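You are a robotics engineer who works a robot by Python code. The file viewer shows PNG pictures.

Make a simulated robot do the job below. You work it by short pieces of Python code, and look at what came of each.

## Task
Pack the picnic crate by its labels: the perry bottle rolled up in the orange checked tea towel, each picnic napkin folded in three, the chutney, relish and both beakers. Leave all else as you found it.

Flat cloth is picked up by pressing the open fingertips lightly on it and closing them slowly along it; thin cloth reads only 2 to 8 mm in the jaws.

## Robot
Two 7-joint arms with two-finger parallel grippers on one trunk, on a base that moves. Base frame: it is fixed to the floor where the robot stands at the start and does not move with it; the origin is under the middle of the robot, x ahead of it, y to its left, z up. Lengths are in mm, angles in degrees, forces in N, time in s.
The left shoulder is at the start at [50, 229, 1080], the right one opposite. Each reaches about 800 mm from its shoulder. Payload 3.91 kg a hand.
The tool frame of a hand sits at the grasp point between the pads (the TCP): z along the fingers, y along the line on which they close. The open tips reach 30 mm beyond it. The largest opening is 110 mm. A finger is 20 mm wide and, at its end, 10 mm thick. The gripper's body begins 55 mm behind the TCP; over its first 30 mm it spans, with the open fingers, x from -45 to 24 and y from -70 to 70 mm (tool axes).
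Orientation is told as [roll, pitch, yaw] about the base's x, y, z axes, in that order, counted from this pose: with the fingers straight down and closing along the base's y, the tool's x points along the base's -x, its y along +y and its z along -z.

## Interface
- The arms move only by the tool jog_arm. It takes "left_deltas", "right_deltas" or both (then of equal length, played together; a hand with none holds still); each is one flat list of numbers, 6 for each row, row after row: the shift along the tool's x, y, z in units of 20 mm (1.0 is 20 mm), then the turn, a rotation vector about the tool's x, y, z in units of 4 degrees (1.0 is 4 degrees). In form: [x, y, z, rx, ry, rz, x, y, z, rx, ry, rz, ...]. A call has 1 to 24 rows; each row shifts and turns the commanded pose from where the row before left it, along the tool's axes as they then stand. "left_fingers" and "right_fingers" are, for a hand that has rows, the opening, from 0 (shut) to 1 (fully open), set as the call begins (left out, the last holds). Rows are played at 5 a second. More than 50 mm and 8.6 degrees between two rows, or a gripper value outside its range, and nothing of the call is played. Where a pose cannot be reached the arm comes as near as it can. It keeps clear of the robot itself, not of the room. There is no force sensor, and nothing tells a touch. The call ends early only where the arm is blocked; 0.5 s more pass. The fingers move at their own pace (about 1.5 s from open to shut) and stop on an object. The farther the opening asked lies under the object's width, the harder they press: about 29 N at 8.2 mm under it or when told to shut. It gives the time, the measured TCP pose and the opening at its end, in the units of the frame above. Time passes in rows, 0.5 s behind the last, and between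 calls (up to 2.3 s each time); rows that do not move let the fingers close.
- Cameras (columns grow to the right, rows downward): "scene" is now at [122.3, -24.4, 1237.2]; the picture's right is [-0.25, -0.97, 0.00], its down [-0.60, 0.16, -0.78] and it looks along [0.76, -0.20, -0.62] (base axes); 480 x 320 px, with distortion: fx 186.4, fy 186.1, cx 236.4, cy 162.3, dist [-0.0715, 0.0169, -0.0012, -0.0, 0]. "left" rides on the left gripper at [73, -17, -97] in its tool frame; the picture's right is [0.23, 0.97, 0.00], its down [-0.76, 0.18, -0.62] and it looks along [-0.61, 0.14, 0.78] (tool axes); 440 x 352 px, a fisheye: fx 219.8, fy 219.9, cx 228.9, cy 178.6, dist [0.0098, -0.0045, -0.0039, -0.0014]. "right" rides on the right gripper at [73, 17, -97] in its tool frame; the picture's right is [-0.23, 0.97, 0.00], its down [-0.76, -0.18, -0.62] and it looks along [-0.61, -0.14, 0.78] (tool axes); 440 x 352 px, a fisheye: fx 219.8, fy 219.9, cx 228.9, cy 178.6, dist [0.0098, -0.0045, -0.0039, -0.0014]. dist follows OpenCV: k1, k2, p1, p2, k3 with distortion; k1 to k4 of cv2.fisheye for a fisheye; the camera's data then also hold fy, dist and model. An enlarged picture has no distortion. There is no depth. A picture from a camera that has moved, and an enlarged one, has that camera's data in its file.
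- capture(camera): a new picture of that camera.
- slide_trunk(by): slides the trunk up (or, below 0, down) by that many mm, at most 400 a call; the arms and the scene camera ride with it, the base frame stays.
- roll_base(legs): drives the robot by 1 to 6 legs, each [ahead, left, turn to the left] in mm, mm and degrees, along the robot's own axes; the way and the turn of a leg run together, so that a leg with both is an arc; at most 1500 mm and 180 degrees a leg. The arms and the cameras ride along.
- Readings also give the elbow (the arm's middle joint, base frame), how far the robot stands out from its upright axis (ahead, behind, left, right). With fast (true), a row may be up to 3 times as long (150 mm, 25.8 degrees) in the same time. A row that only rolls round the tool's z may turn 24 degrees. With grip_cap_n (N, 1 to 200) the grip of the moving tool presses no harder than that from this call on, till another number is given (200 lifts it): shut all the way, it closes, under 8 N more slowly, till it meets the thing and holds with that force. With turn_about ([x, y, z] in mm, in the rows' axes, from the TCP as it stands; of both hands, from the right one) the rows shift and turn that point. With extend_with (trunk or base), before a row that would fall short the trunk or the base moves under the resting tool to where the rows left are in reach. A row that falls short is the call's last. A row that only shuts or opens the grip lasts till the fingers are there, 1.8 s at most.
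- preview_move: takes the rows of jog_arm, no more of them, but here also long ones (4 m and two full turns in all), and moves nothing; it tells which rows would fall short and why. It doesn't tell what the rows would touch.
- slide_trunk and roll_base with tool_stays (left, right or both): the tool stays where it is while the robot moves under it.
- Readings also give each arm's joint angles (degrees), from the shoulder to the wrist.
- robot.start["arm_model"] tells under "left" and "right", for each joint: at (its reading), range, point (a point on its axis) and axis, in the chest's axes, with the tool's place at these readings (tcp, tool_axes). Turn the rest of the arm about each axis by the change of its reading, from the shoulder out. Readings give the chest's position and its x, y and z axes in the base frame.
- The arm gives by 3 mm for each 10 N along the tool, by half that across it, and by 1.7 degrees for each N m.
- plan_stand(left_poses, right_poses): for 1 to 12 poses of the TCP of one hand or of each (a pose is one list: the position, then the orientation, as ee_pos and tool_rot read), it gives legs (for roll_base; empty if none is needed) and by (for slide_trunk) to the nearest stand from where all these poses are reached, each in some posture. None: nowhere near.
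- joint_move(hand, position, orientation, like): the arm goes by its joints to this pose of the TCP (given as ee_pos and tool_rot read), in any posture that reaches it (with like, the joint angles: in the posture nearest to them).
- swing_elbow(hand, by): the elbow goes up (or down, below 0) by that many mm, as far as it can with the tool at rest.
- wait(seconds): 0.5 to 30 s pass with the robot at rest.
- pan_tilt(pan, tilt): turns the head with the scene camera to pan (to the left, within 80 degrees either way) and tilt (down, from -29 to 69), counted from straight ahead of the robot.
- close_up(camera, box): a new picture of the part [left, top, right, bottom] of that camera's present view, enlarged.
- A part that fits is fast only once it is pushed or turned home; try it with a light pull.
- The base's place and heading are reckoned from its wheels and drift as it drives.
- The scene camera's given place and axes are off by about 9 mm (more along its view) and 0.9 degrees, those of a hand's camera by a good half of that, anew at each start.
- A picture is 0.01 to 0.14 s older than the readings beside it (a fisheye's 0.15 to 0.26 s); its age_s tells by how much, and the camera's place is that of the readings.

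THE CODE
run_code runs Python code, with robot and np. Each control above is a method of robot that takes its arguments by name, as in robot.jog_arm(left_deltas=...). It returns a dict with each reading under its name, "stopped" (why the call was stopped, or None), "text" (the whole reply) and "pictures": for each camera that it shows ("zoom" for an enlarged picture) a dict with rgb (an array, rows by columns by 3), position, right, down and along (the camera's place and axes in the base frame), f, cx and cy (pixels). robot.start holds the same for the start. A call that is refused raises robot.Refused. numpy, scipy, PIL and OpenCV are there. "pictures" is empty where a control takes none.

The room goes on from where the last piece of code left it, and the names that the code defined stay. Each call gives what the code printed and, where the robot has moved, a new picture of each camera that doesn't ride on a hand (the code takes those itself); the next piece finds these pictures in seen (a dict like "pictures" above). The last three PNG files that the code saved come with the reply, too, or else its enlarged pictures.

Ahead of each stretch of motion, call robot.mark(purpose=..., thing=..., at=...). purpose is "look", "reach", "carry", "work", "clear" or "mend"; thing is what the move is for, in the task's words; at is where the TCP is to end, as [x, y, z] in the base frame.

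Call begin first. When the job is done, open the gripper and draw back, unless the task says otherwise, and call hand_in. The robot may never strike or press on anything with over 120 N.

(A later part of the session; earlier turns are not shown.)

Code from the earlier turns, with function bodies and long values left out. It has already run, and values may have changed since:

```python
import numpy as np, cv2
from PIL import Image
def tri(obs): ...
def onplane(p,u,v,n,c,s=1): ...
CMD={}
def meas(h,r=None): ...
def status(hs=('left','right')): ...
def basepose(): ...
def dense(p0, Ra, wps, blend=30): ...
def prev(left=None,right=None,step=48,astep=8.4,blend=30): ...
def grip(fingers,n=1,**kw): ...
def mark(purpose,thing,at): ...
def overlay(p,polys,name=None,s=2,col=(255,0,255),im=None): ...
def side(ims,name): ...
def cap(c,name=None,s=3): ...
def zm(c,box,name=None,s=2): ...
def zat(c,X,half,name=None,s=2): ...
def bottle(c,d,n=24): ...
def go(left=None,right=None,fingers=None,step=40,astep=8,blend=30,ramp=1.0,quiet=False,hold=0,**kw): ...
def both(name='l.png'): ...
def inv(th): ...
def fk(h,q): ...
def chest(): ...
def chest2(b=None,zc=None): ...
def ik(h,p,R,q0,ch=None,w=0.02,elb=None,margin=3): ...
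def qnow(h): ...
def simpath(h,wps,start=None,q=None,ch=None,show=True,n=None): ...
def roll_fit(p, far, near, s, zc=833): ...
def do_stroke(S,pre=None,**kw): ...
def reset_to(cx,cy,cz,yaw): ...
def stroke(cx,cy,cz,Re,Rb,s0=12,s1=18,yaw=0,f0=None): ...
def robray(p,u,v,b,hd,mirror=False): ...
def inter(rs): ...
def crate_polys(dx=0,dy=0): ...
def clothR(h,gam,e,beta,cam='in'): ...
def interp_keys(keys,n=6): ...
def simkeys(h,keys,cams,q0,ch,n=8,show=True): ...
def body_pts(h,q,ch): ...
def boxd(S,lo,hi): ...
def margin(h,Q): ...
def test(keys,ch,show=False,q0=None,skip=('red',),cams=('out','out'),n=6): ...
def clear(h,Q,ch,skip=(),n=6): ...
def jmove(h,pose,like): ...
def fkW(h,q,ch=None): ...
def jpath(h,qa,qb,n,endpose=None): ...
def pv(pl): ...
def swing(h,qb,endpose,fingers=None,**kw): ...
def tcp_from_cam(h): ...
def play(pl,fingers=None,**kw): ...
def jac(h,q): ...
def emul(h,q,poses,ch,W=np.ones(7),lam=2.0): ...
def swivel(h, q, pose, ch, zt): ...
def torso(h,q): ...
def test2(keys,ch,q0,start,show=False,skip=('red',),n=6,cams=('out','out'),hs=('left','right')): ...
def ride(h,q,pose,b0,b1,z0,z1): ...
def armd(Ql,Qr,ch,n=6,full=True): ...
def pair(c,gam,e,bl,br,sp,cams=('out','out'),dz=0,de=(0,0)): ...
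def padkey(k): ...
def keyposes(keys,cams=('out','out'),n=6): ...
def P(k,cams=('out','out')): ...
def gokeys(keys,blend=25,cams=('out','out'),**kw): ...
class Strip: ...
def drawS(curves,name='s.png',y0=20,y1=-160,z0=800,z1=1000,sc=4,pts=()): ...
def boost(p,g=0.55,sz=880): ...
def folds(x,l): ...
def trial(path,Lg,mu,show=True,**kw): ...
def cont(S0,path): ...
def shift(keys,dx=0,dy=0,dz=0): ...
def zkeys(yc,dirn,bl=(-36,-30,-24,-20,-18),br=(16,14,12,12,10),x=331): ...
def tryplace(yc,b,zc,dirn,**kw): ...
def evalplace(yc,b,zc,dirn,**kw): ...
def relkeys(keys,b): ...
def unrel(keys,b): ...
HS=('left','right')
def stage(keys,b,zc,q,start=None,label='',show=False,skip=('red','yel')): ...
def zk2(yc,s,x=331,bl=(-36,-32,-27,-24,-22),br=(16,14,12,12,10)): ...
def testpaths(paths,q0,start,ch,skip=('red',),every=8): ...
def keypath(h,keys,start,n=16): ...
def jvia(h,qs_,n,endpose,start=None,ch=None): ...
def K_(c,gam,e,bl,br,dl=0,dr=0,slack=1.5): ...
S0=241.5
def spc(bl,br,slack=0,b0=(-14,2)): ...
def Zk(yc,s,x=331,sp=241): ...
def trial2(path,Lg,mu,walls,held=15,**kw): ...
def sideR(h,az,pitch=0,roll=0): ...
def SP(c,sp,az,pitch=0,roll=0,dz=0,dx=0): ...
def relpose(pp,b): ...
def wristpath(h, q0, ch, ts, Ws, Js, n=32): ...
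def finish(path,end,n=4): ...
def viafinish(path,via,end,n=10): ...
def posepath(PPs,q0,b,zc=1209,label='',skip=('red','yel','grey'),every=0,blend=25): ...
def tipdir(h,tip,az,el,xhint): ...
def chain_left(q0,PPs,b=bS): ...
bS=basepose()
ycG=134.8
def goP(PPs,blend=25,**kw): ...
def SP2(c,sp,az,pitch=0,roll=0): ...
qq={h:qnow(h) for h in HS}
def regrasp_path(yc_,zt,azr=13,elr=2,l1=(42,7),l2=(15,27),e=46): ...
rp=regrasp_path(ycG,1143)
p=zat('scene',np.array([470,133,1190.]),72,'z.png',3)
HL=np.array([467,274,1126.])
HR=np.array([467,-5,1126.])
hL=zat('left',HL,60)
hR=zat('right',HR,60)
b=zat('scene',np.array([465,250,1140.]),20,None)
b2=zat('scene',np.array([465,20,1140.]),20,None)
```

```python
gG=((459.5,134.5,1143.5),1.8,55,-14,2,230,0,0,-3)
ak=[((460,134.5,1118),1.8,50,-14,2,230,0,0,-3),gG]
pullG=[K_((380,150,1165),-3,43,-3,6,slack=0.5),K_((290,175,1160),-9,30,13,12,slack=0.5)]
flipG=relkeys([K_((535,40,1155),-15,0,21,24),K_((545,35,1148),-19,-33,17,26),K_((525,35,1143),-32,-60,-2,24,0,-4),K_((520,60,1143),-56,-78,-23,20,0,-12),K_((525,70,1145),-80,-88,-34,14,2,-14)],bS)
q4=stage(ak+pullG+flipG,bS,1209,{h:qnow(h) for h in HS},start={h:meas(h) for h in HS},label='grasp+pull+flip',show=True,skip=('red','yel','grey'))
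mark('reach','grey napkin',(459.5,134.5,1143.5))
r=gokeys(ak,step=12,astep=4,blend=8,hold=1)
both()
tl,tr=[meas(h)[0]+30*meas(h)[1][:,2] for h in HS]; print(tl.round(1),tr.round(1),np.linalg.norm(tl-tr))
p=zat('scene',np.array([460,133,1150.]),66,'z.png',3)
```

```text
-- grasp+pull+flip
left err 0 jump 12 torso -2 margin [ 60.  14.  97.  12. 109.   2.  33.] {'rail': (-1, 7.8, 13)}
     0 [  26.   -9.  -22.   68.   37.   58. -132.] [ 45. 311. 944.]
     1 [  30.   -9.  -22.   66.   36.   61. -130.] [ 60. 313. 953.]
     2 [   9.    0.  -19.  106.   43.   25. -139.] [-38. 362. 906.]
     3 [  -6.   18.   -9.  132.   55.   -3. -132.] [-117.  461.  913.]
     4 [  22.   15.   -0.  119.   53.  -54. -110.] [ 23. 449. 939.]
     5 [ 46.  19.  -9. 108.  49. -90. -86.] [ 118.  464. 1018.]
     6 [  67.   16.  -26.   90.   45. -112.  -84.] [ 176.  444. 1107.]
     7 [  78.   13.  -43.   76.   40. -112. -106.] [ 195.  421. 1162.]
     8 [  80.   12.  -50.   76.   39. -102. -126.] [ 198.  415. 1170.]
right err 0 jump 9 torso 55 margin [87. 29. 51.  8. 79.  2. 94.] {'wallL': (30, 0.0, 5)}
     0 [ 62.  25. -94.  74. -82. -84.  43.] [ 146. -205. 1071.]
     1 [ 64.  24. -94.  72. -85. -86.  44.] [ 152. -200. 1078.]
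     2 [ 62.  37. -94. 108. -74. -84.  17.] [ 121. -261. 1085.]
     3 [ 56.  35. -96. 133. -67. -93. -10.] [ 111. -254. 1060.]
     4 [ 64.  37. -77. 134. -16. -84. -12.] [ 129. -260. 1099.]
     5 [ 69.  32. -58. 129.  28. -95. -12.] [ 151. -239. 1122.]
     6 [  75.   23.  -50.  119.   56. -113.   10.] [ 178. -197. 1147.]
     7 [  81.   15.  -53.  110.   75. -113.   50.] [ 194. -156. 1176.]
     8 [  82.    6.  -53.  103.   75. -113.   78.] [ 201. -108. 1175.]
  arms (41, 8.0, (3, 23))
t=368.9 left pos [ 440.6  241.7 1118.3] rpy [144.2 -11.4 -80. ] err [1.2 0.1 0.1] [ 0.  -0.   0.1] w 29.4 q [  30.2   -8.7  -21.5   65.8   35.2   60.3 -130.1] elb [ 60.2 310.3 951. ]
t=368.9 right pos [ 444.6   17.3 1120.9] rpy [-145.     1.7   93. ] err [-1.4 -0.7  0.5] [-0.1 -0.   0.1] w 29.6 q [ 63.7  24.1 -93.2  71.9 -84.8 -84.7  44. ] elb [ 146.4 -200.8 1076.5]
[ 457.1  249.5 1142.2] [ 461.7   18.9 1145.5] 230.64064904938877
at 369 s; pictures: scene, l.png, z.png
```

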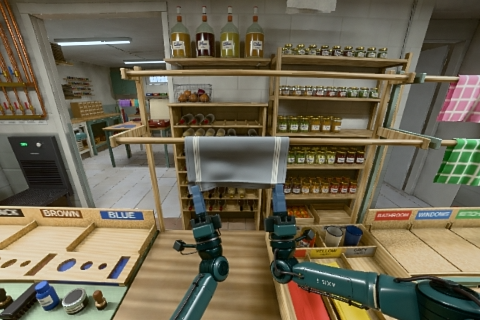

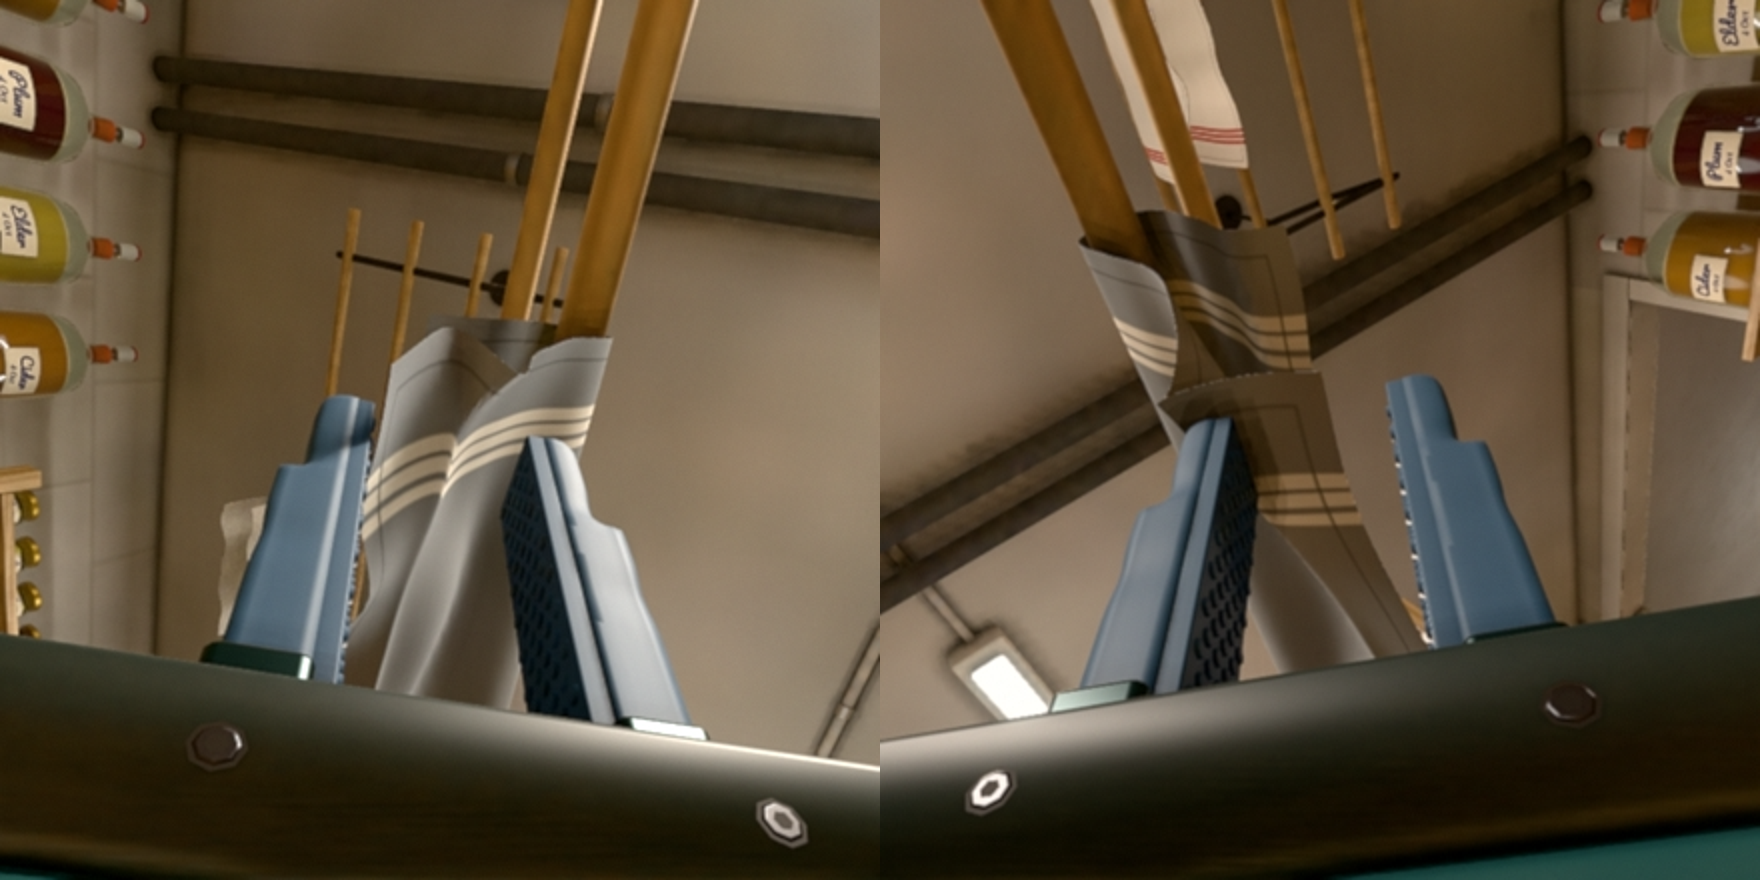

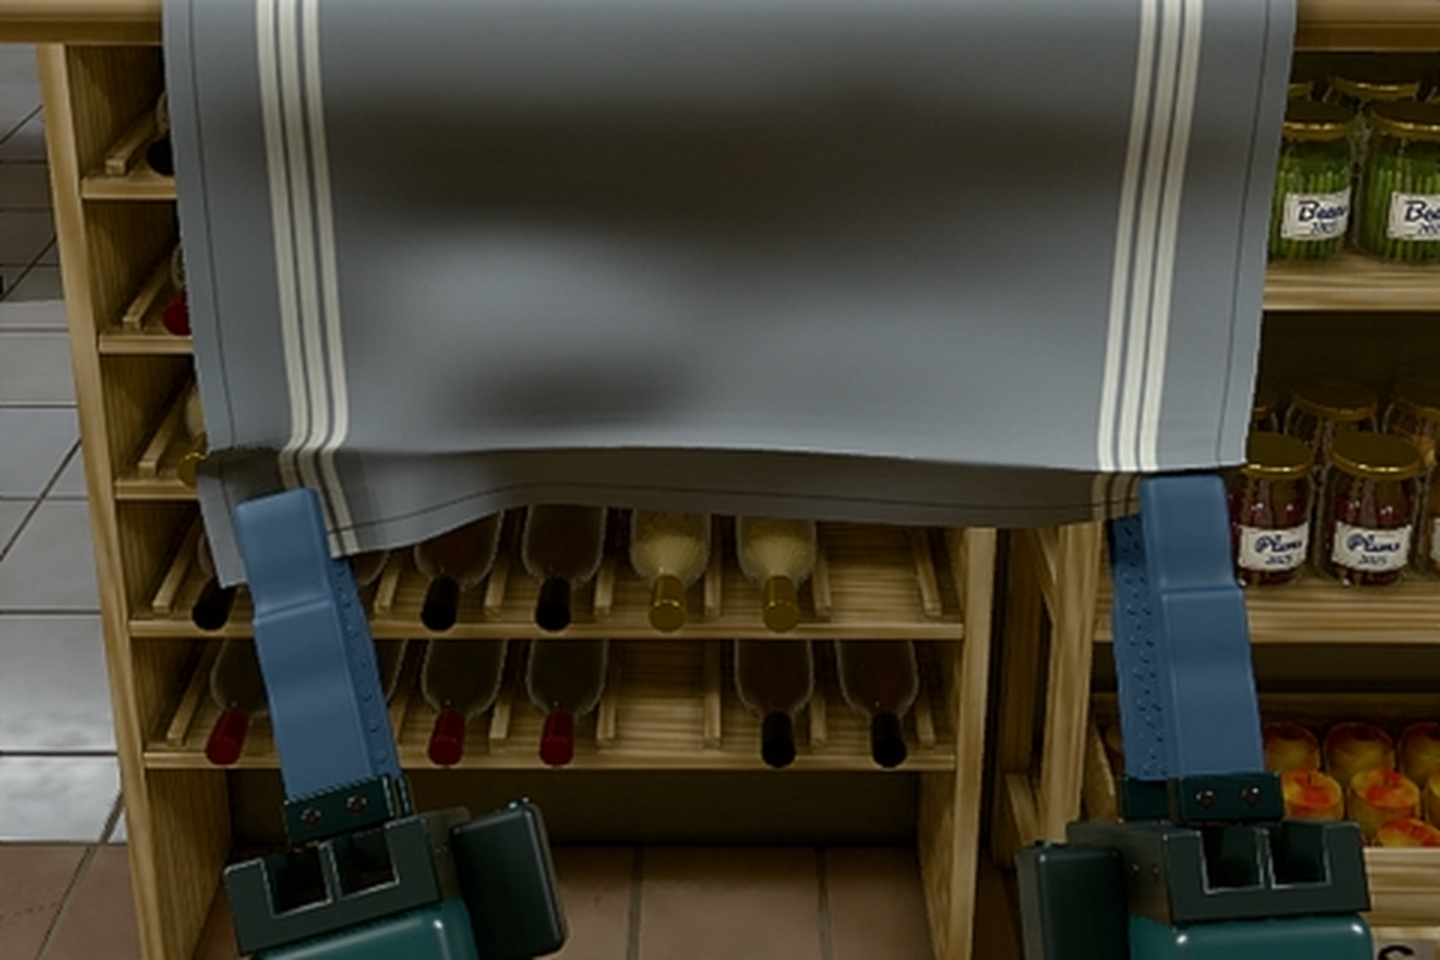

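```python
import inspect
status()
```

```text
t=368.9 left pos [ 440.6  241.7 1118.3] rpy [144.2 -11.4 -80. ] err [1.2 0.1 0.1] [ 0.  -0.   0.1] w 29.4 q [  30.2   -8.7  -21.5   65.8   35.2   60.3 -130.1] elb [ 60.2 310.3 951. ]
t=368.9 right pos [ 444.6   17.3 1120.9] rpy [-145.     1.7   93. ] err [-1.4 -0.7  0.5] [-0.1 -0.   0.1] w 29.6 q [ 63.7  24.1 -93.2  71.9 -84.8 -84.7  44. ] elb [ 146.4 -200.8 1076.5]
at 369 s; pictures: none, as the robot has not moved
```

```python
a,b=both('l.png')
pl=cap('left'); pr=cap('right')
side([Image.fromarray(q['rgb']).resize((880,704)) for q in (pl,pr)],'m.png')
z=zat('scene',np.array([[460,134,1150.]]),90,'s.png',2)
```

```text
at 369 s; pictures: l.png, m.png, s.png
```

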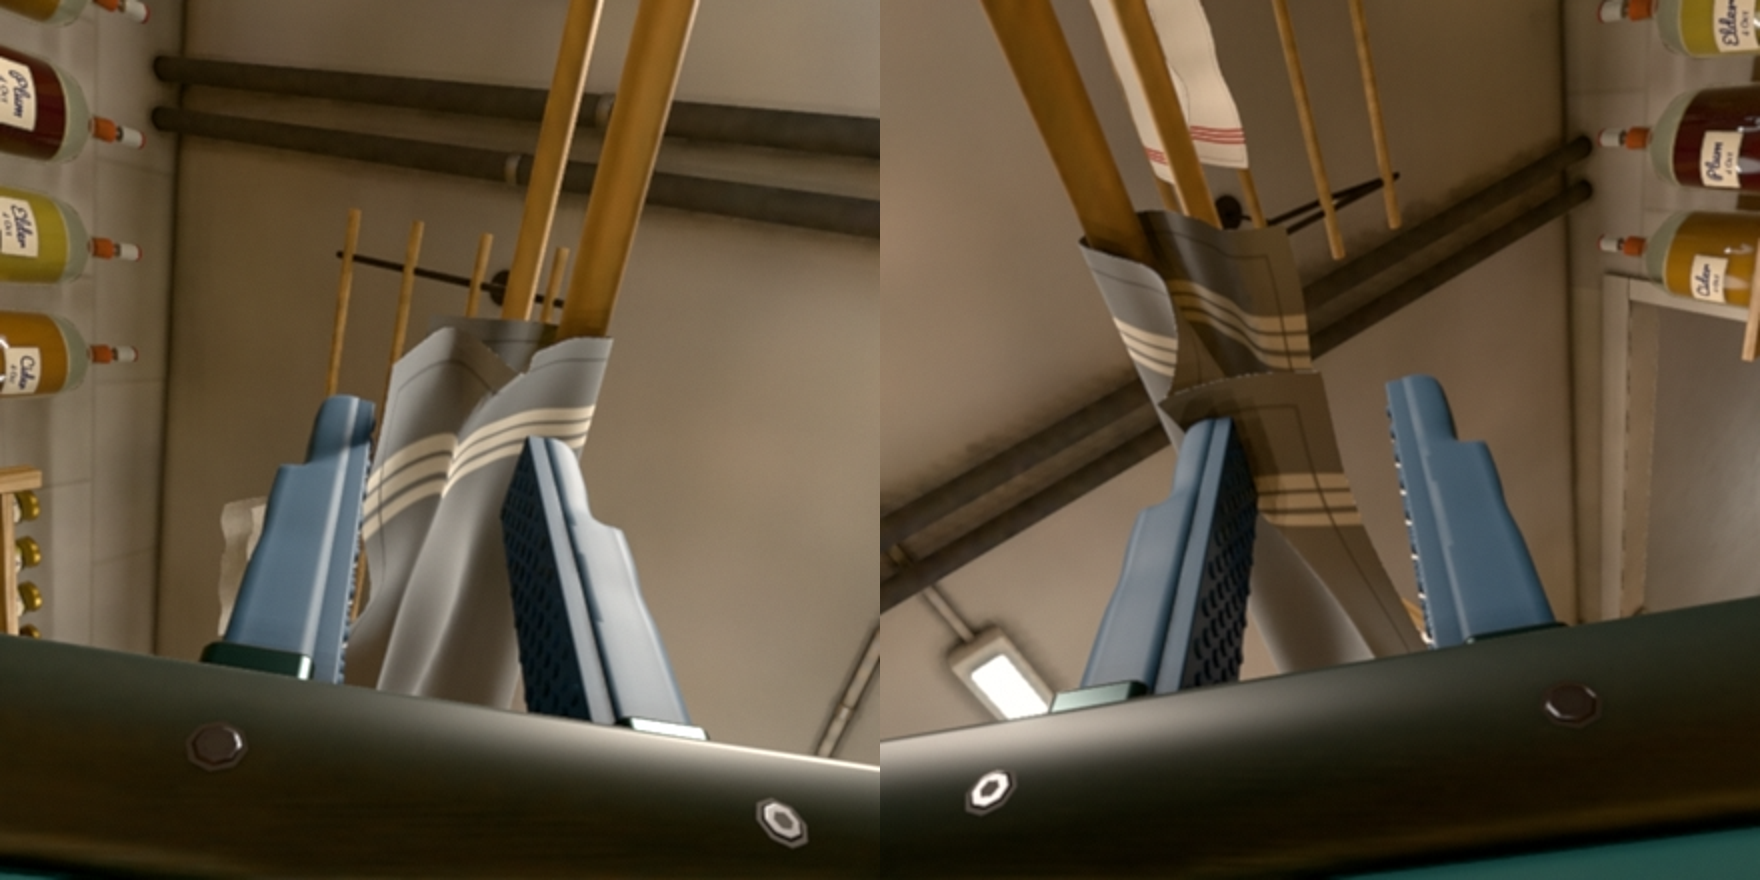

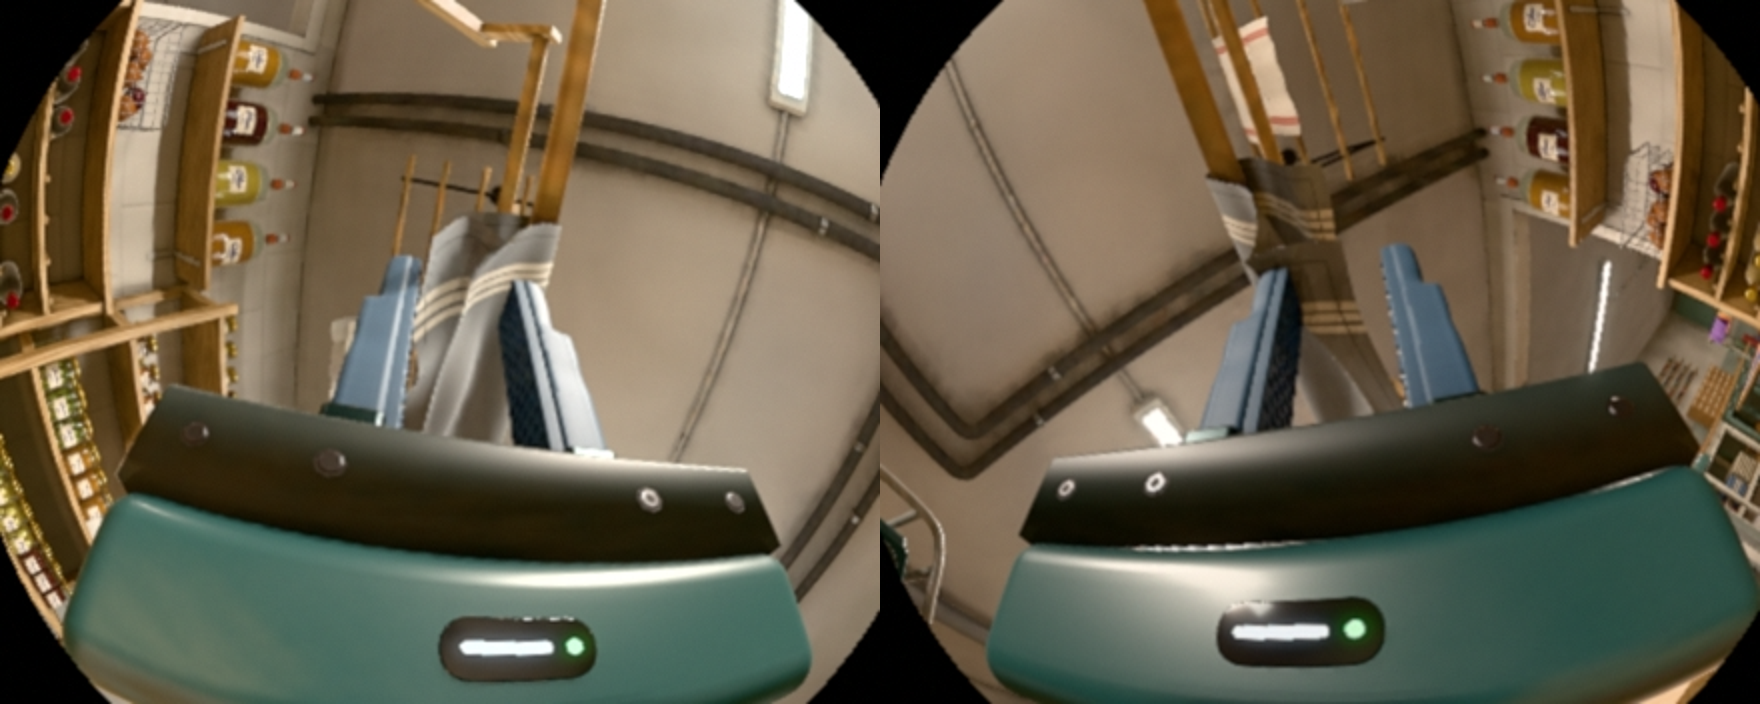

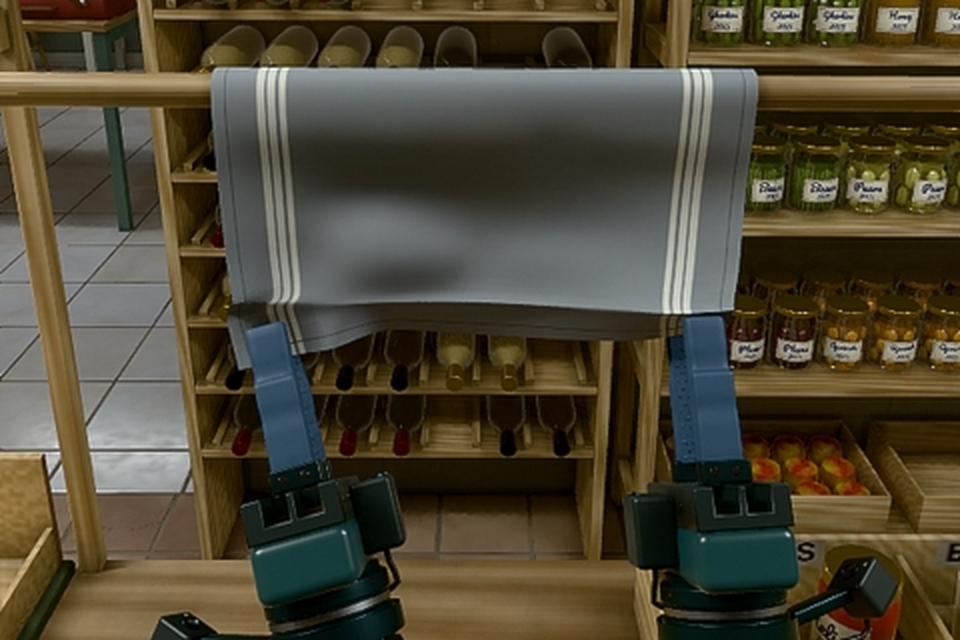

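```python
zs=zat('scene',np.array([[462,15,1145.]]),30,'s.png',2)
zr=zm('right',[170,120,290,240],'r.png',2)
print(zs['rgb'].shape,zr['rgb'].shape)
for h in HS:
    p,R=meas(h); print(h,p,R)
```

```text
(320, 480, 3) (440, 440, 3)
left [ 440.6  241.7 1118.3] [[-0.2 -0.8  0.5]
 [ 1.  -0.   0.3]
 [-0.2  0.6  0.8]]
right [ 444.6   17.3 1120.9] [[ 0.1  0.8  0.6]
 [-1.   0.   0.1]
 [ 0.  -0.6  0.8]]
at 369 s; pictures: s.png, r.png
```

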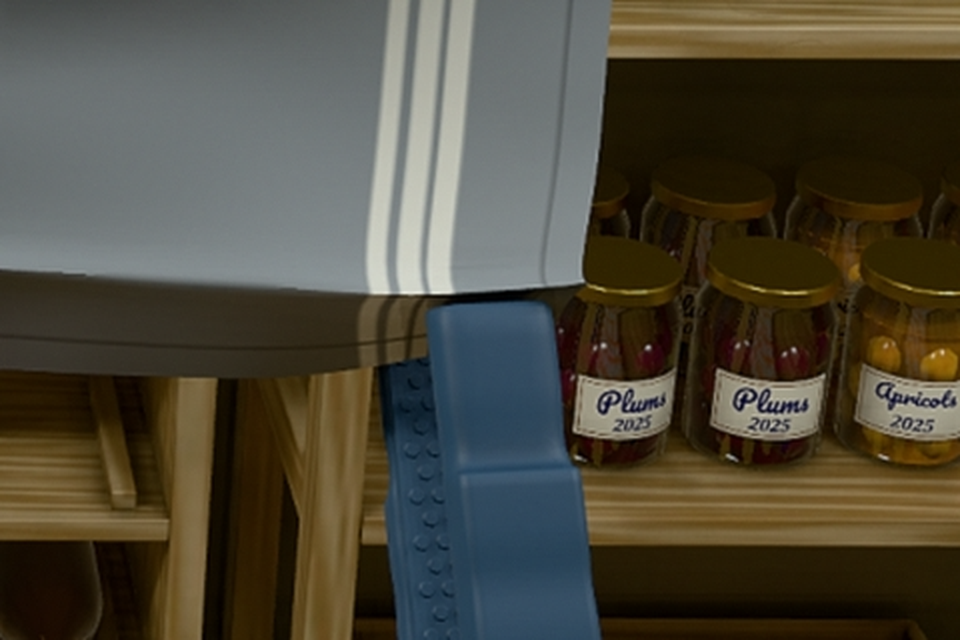

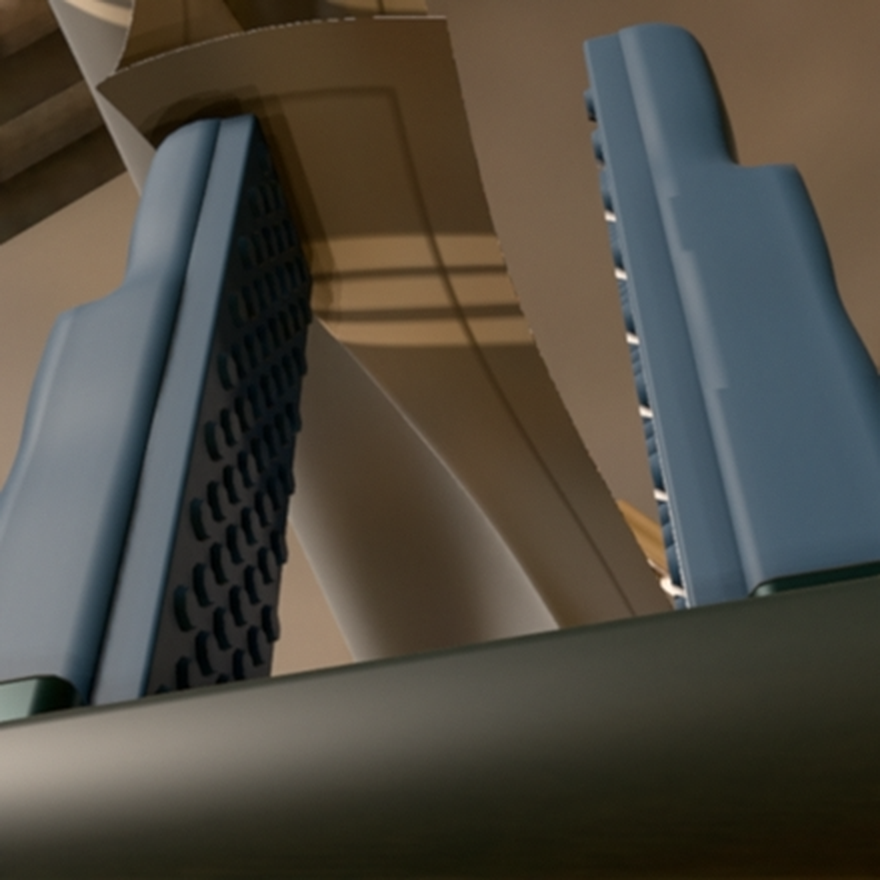

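```python
np.set_printoptions(precision=1,suppress=True)
p,R=meas('right')
for nm,(a_,b_) in {'crease corner':((583,284),(97,88)),'hem inner stripe':((357,371),(535,345)),'crease inner stripe':((368,296),(343,345)),'hem stripe2':((380,369),(525,314))}.items():
    X,r_=tri([(zs,*a_,2),(zr,*b_,2)]); print(nm,X,r_,'tool',R.T@(X-p))
# hem corner: ray in the right camera, intersect with plane Y of the crease corner
for y in (0,3,6):
    X=onplane(zr,445,17,(0,1,0),y,2); print('hem corner',X,R.T@(X-p))
print('tips near',p+R@np.array([0,-15,30]),'far',p+R@np.array([0,15,30]))
```

```text
crease corner [ 440.2    3.2 1162.3] [2.0, 2.0] tool [ 15.1 -27.7  30.6]
hem inner stripe [ 462.3   35.7 1133.1] [1.8, 1.8] tool [-17.    8.1  21.1]
crease inner stripe [ 451.    37.8 1153.7] [2.5, 2.5] tool [-19.1 -13.   31.7]
hem stripe2 [ 462.3   31.7 1133.4] [2.0, 2.0] tool [-13.    7.7  21.2]
hem corner [ 461.3   -0.  1130.4] [18.4  7.8 16.4]
hem corner [ 464.2    3.  1135.7] [15.8  7.2 22.6]
hem corner [ 467.2    6.  1141.1] [13.1  6.7 28.9]
tips near [ 449.4   18.6 1154.1] far [ 474.    19.3 1136.9]
at 369 s; pictures: none, as the robot has not moved
```

```python
print(gG)
ch=chest2(basepose(),1209)
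p,R=CMD['right']
nt=p+R@np.array([0,-15,30])
for de in (8,14,20,25):
    Rn=clothR('right',1.8,55+de,2,'out'); pn=nt-Rn@np.array([0,-15,30])
    X,RR=dense(p,R,[(pn,Rn)]); lead=[(X[i],RR[i].as_matrix()) for i in range(20,201,20)]
    Q,E=emul('right',qnow('right'),lead,ch)
    print(de,pn,E.max(),Q[-1].round(),margin('right',Q).round(),min(torso('right',q) for q in Q),clear('right',Q,ch,('red','yel'),6))
    hem=np.array([463.2,19,1134.4]); print('   hem in tool',Rn.T@(hem-pn))
print(pullG,flipG)
```

```text
((459.5, 134.5, 1143.5), 1.8, 55, -14, 2, 230, 0, 0, -3)
8 [ 450.6   18.1 1120.1] 2.806249559904713e-05 [ 63.  19. -94.  60. -90. -91.  50.] [107.  42.  53.  58.  74.  24. 122.] 80.1008049147423 {'wallL': (30, 1.5, 5)}
   hem in tool [ 0.2  4.7 18.5]
14 [ 454.1   18.2 1120.2] 0.00023468229306137869 [ 63.  14. -94.  50. -93. -96.  56.] [107.  37.  53.  48.  71.  19. 116.] 70.02725648653862 {'wallL': (22, 1.5, 5)}
   hem in tool [ 0.1  3.4 16.5]
20 [ 457.6   18.3 1120.8] 0.004027494859440268 [  63.    8.  -94.   36.  -95. -101.   62.] [107.  31.  53.  34.  69.  14. 110.] 56.45077296830796 {'wallL': (16, 1.5, 5)}
   hem in tool [ 0.   1.9 14.6]
25 [ 460.4   18.4 1121.5] 0.042537177327154875 [  63.   -2.  -92.   15.  -95. -106.   73.] [107.  21.  53.  13.  69.   9.  99.] 34.01157081147163 {'wallL': (13, 1.5, 5)}
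   hem in tool [-0.   0.5 13.2]
[((380, 150, 1165), -3, 43, -3, 6, np.float64(236.6), 0, 0), ((290, 175, 1160), -9, 30, 13, 12, np.float64(230.1), 0, 0)] [((np.float64(377.8385359635707), np.float64(177.25427035730957), np.float64(1155.0)), np.float64(-15.099999999999994), 0, 21, 24, np.float64(223.5), 0, 0), ((np.float64(387.82979409087415), np.float64(172.23682468908416), np.float64(1148.0)), np.float64(-19.099999999999994), -33, 17, 26, np.float64(224.1), 0, 0), ((np.float64(367.8298245526084), np.float64(172.27173125640212), np.float64(1143.0)), np.float64(-32.099999999999994), -60, -2, 24, np.float64(230.2), 0, -4), ((np.float64(362.87346537718935), np.float64(197.2804198210638), np.float64(1143.0)), np.float64(-56.099999999999994), -78, -23, 20, np.float64(237.3), 0, -12), ((np.float64(367.8909110454147), np.float64(207.2716779483672), np.float64(1145.0)), np.float64(-80.1), -88, -34, 14, 240.0, 2, -14)]
at 369 s; pictures: none, as the robot has not moved
```

```python
Rn=clothR('right',1.8,69,2,'out'); pn=nt-Rn@np.array([0,-15,30])+np.array([0,0,0.5])
mark('reach','grey picnic napkin',pn)
go(right=[(pn,Rn)],astep=7)
zs=zat('scene',np.array([[462,15,1145.]]),30,'s.png',2)
zr=zm('right',[170,120,290,240],'r.png',2)
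```

```text
t=370.3 right pos [ 454.5   17.2 1120.6] rpy [-159.1    1.9   92.6] err [ 0.3 -1.1 -0.1] [-0.  -0.1  0.1] w 29.6 q [ 63.6  14.  -93.2  49.4 -93.4 -95.3  56.1] elb [ 160.1 -146.5 1069.6]
at 371 s; pictures: scene, s.png, r.png
```

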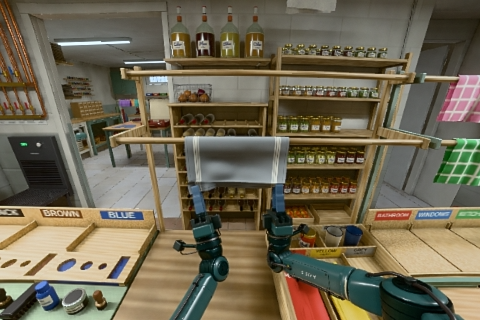

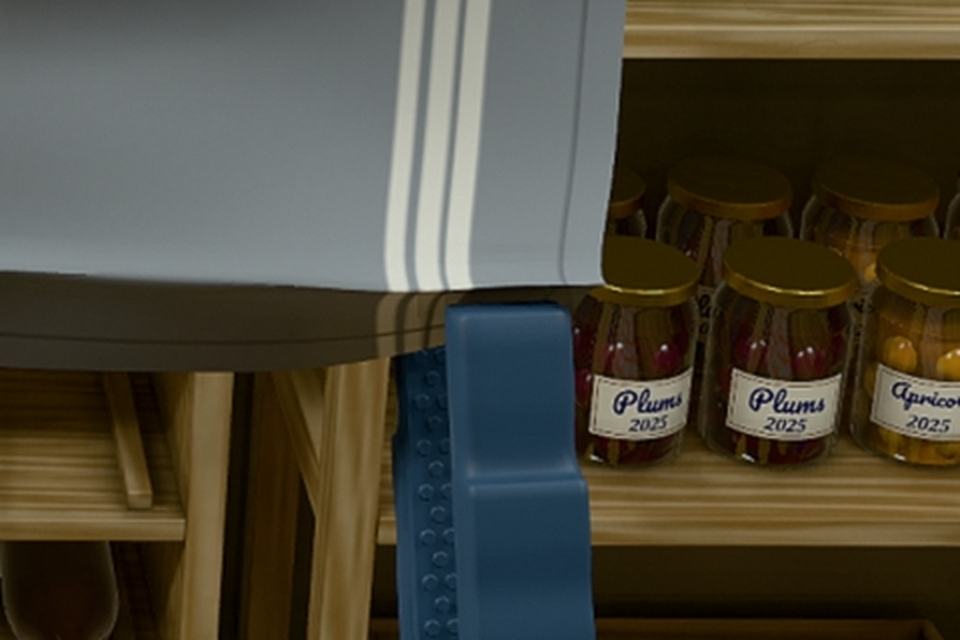

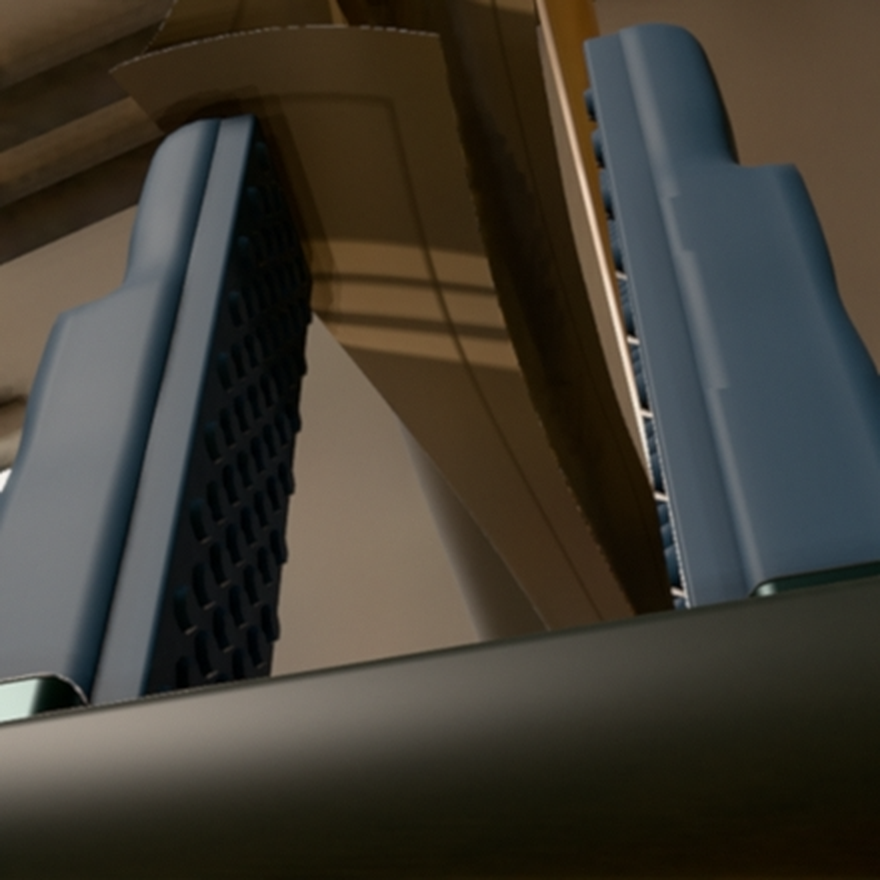

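```python
p,R=meas('right')
for nm,(a_,b_) in {'crease corner':((603,285),(111,70)),'hem inner stripe':((378,358),(521,372)),'crease inner stripe':((388,291),(343,345)),'hem stripe2':((400,354),(512,340)),'hem stripe3':((421,350),(498,295)),'stitch inner':((377,333),(467,362))}.items():
    X,r_=tri([(zs,*a_,2),(zr,*b_,2)]); print(nm,X,r_,'tool',R.T@(X-p))
for y in (0,3,6):
    X=onplane(zr,440,35,(0,1,0),y,2); print('hem corner',X,R.T@(X-p))
print('tips near',p+R@np.array([0,-15,30]),'far',p+R@np.array([0,15,30]))
```

```text
crease corner [ 439.7    2.  1162.9] [1.1, 1.1] tool [ 15.9 -29.4  33.5]
hem inner stripe [ 463.1   34.5 1135.8] [1.3, 1.3] tool [-16.4   3.2  18.1]
crease inner stripe [ 450.1   36.8 1155.8] [1.6, 1.6] tool [-18.6 -16.   32.3]
hem stripe2 [ 463.3   30.7 1136.4] [1.5, 1.5] tool [-12.6   3.   18.5]
hem stripe3 [ 463.4   26.5 1137.5] [1.0, 1.0] tool [-8.4  2.7 19.4]
stitch inner [ 459.7   35.8 1142.6] [1.4, 1.4] tool [-17.7  -2.4  23.3]
hem corner [ 464.6    0.  1135.9] [18.1  3.5 17.1]
hem corner [ 466.2    3.  1141.8] [15.4  2.9 23.3]
hem corner [ 467.7    6.  1147.7] [12.6  2.4 29.5]
tips near [ 451.1   18.1 1154. ] far [ 479.1   19.  1143.3]
at 371 s; pictures: none, as the robot has not moved
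```

```python
grip({'left':0,'right':0},n=2)
a,b=both('l.png')
z=zat('scene',np.array([[460,134,1150.]]),70,'s.png',2)
```

```text
t=371.9 left pos [ 440.9  241.8 1118.2] rpy [144.2 -11.4 -80. ] err [1.5 0.1 0. ] [ 0.  -0.   0.1] w 1.7 q [  30.3   -8.7  -21.5   65.8   35.3   60.3 -130.1] elb [ 60.2 310.3 951. ]
t=371.9 right pos [ 454.7   17.1 1120.6] rpy [-158.9    1.9   92.6] err [ 0.6 -1.1 -0.1] [-0.   0.1  0.1] w 1.8 q [ 63.6  14.  -93.2  49.6 -93.3 -95.2  56. ] elb [ 160.1 -146.5 1069.6]
at 372 s; pictures: scene, l.png, s.png
```

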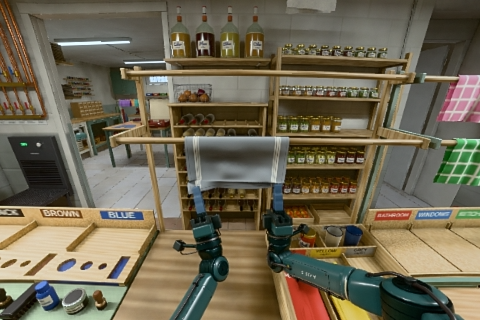

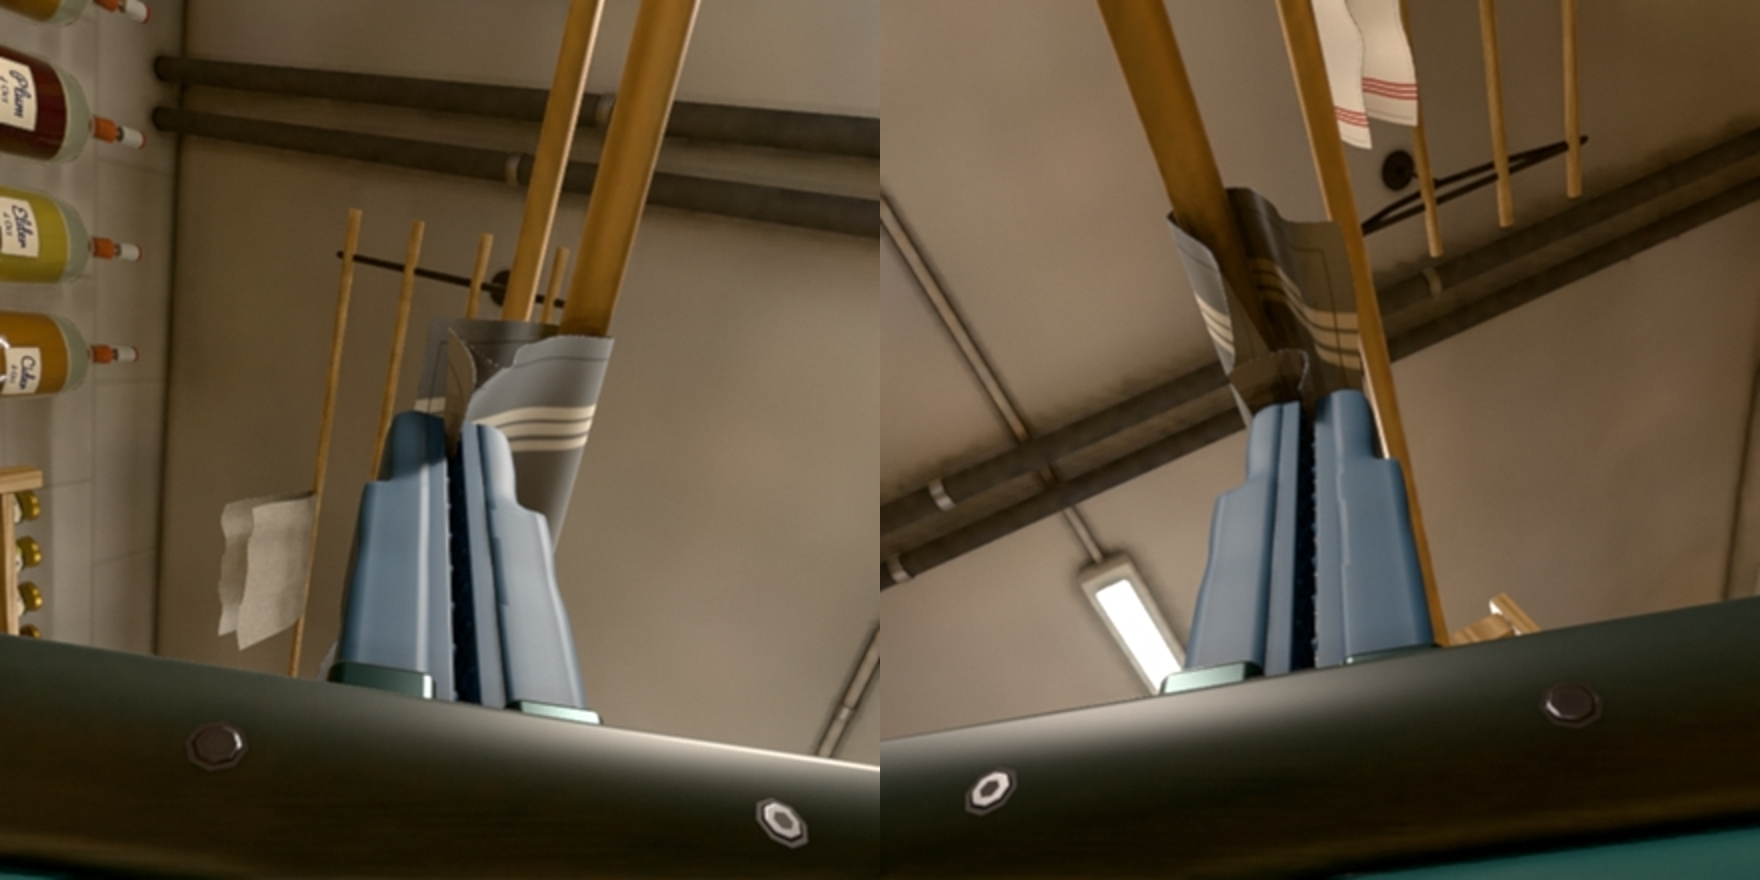

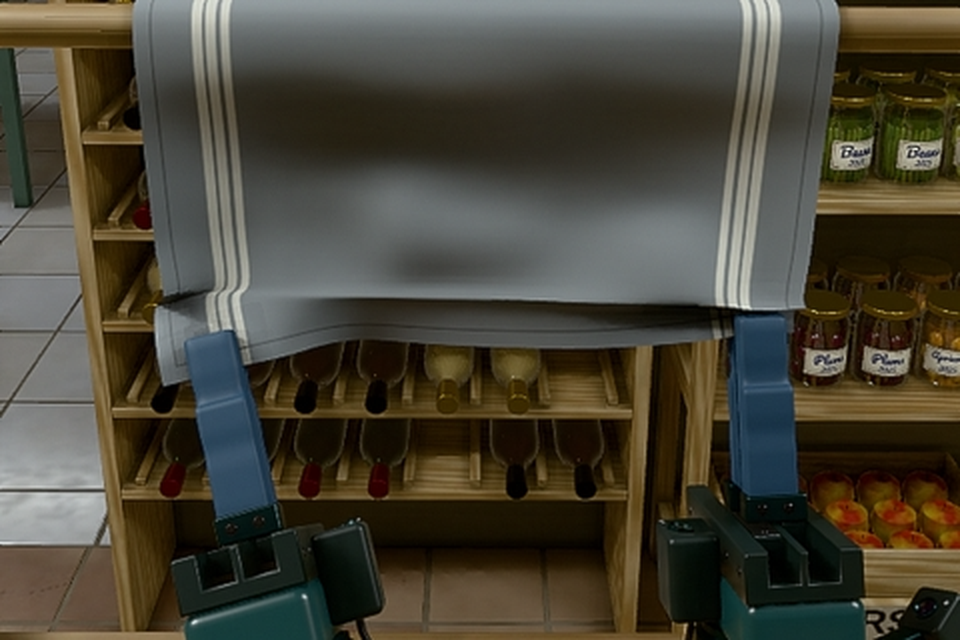

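```python
zs=zat('scene',np.array([[462,15,1145.]]),25)
zl=zat('scene',np.array([[458,250,1140.]]),25)
side([Image.fromarray(q['rgb']).resize((960,640)) for q in (zl,zs)],'s.png')
zr=zm('right',[185,125,265,205]); zl2=zm('left',[190,125,270,205])
side([boost(q['rgb']).resize((880,880)) if isinstance(boost(q['rgb']),Image.Image) else Image.fromarray(boost(q['rgb'])).resize((880,880)) for q in (zl2,zr)],'r.png')
```

```text
Traceback (most recent call last):
  File "code181", line 5, in <module>
    side([boost(q['rgb']).resize((880,880)) if isinstance(boost(q['rgb']),Image.Image) else Image.fromarray(boost(q['rgb'])).resize((880,880)) for q in (zl2,zr)],'r.png')
                                                          ~~~~~^^^^^^^^^^
  File "code96", line 4, in boost
    im=(255*(p['rgb']/255.)**g).astype(np.uint8); return Image.fromarray(im).resize((sz,int(sz*im.shape[0]/im.shape[1])),Image.LANCZOS)
             ~^^^^^^^
IndexError: only integers, slices (`:`), ellipsis (`...`), numpy.newaxis (`None`) and integer or boolean arrays are valid indices
at 372 s; pictures: s.png
```

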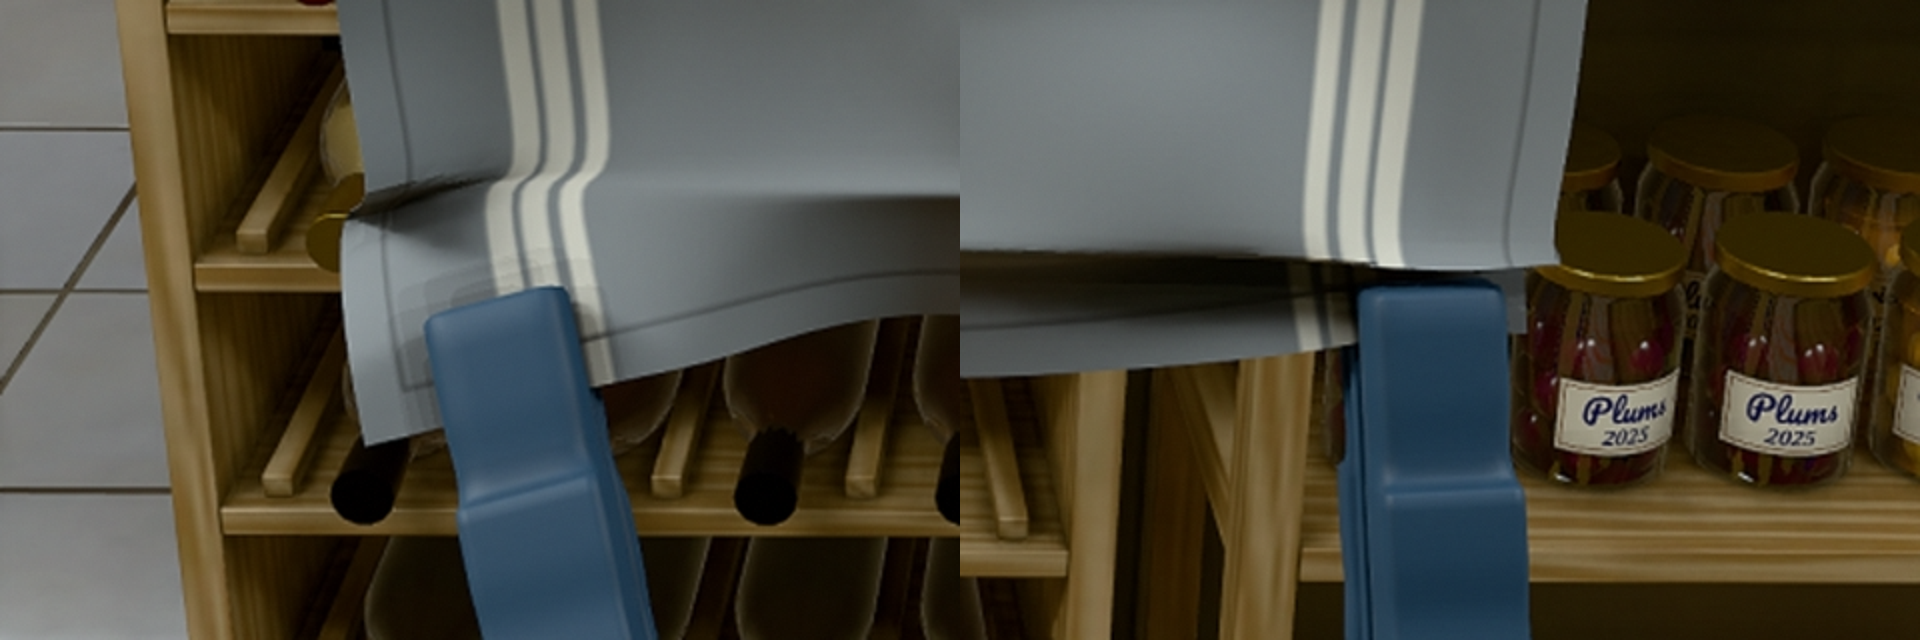

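```python
def inpad(h,pic,u,v,s=2):
    p,R=meas(h); X=onplane(pic,u,v,R[:,1],p@R[:,1],s); return R.T@(X-p)
for nm,uv in {'corner':(366,445),'stitch corner':(405,388),'stripe inner hem':(612,383),'hem by finger':(447,423),'tipL':(425,320),'tipR':(567,288)}.items(): print('L',nm,inpad('left',zl,*uv))
for nm,uv in {'corner':(1527-960,332),'stripe inner hem':(1301-960,350),'hem by finger':(1355-960,344),'tipL':(1360-960,288),'tipR':(1502-960,284)}.items(): print('R',nm,inpad('right',zs,*uv))
print(S0)
side([boost(q).resize((880,880)) for q in (zl2,zr)],'r.png')
```

```text
L corner [21.2  0.  14.1]
L stitch corner [14.1 -0.  20.8]
L stripe inner hem [-15.6  -0.   13.7]
L hem by finger [ 9.1 -0.  14.2]
L tipL [ 9.2 -0.  29.9]
L tipR [-12.2  -0.   29.2]
R corner [18.9  0.  21.3]
R stripe inner hem [-15.7  -0.   20.3]
R hem by finger [-7.4 -0.  20.8]
R tipL [-6.3 -0.  29.2]
R tipR [15.4  0.  28.7]
241.5
at 372 s; pictures: r.png
```

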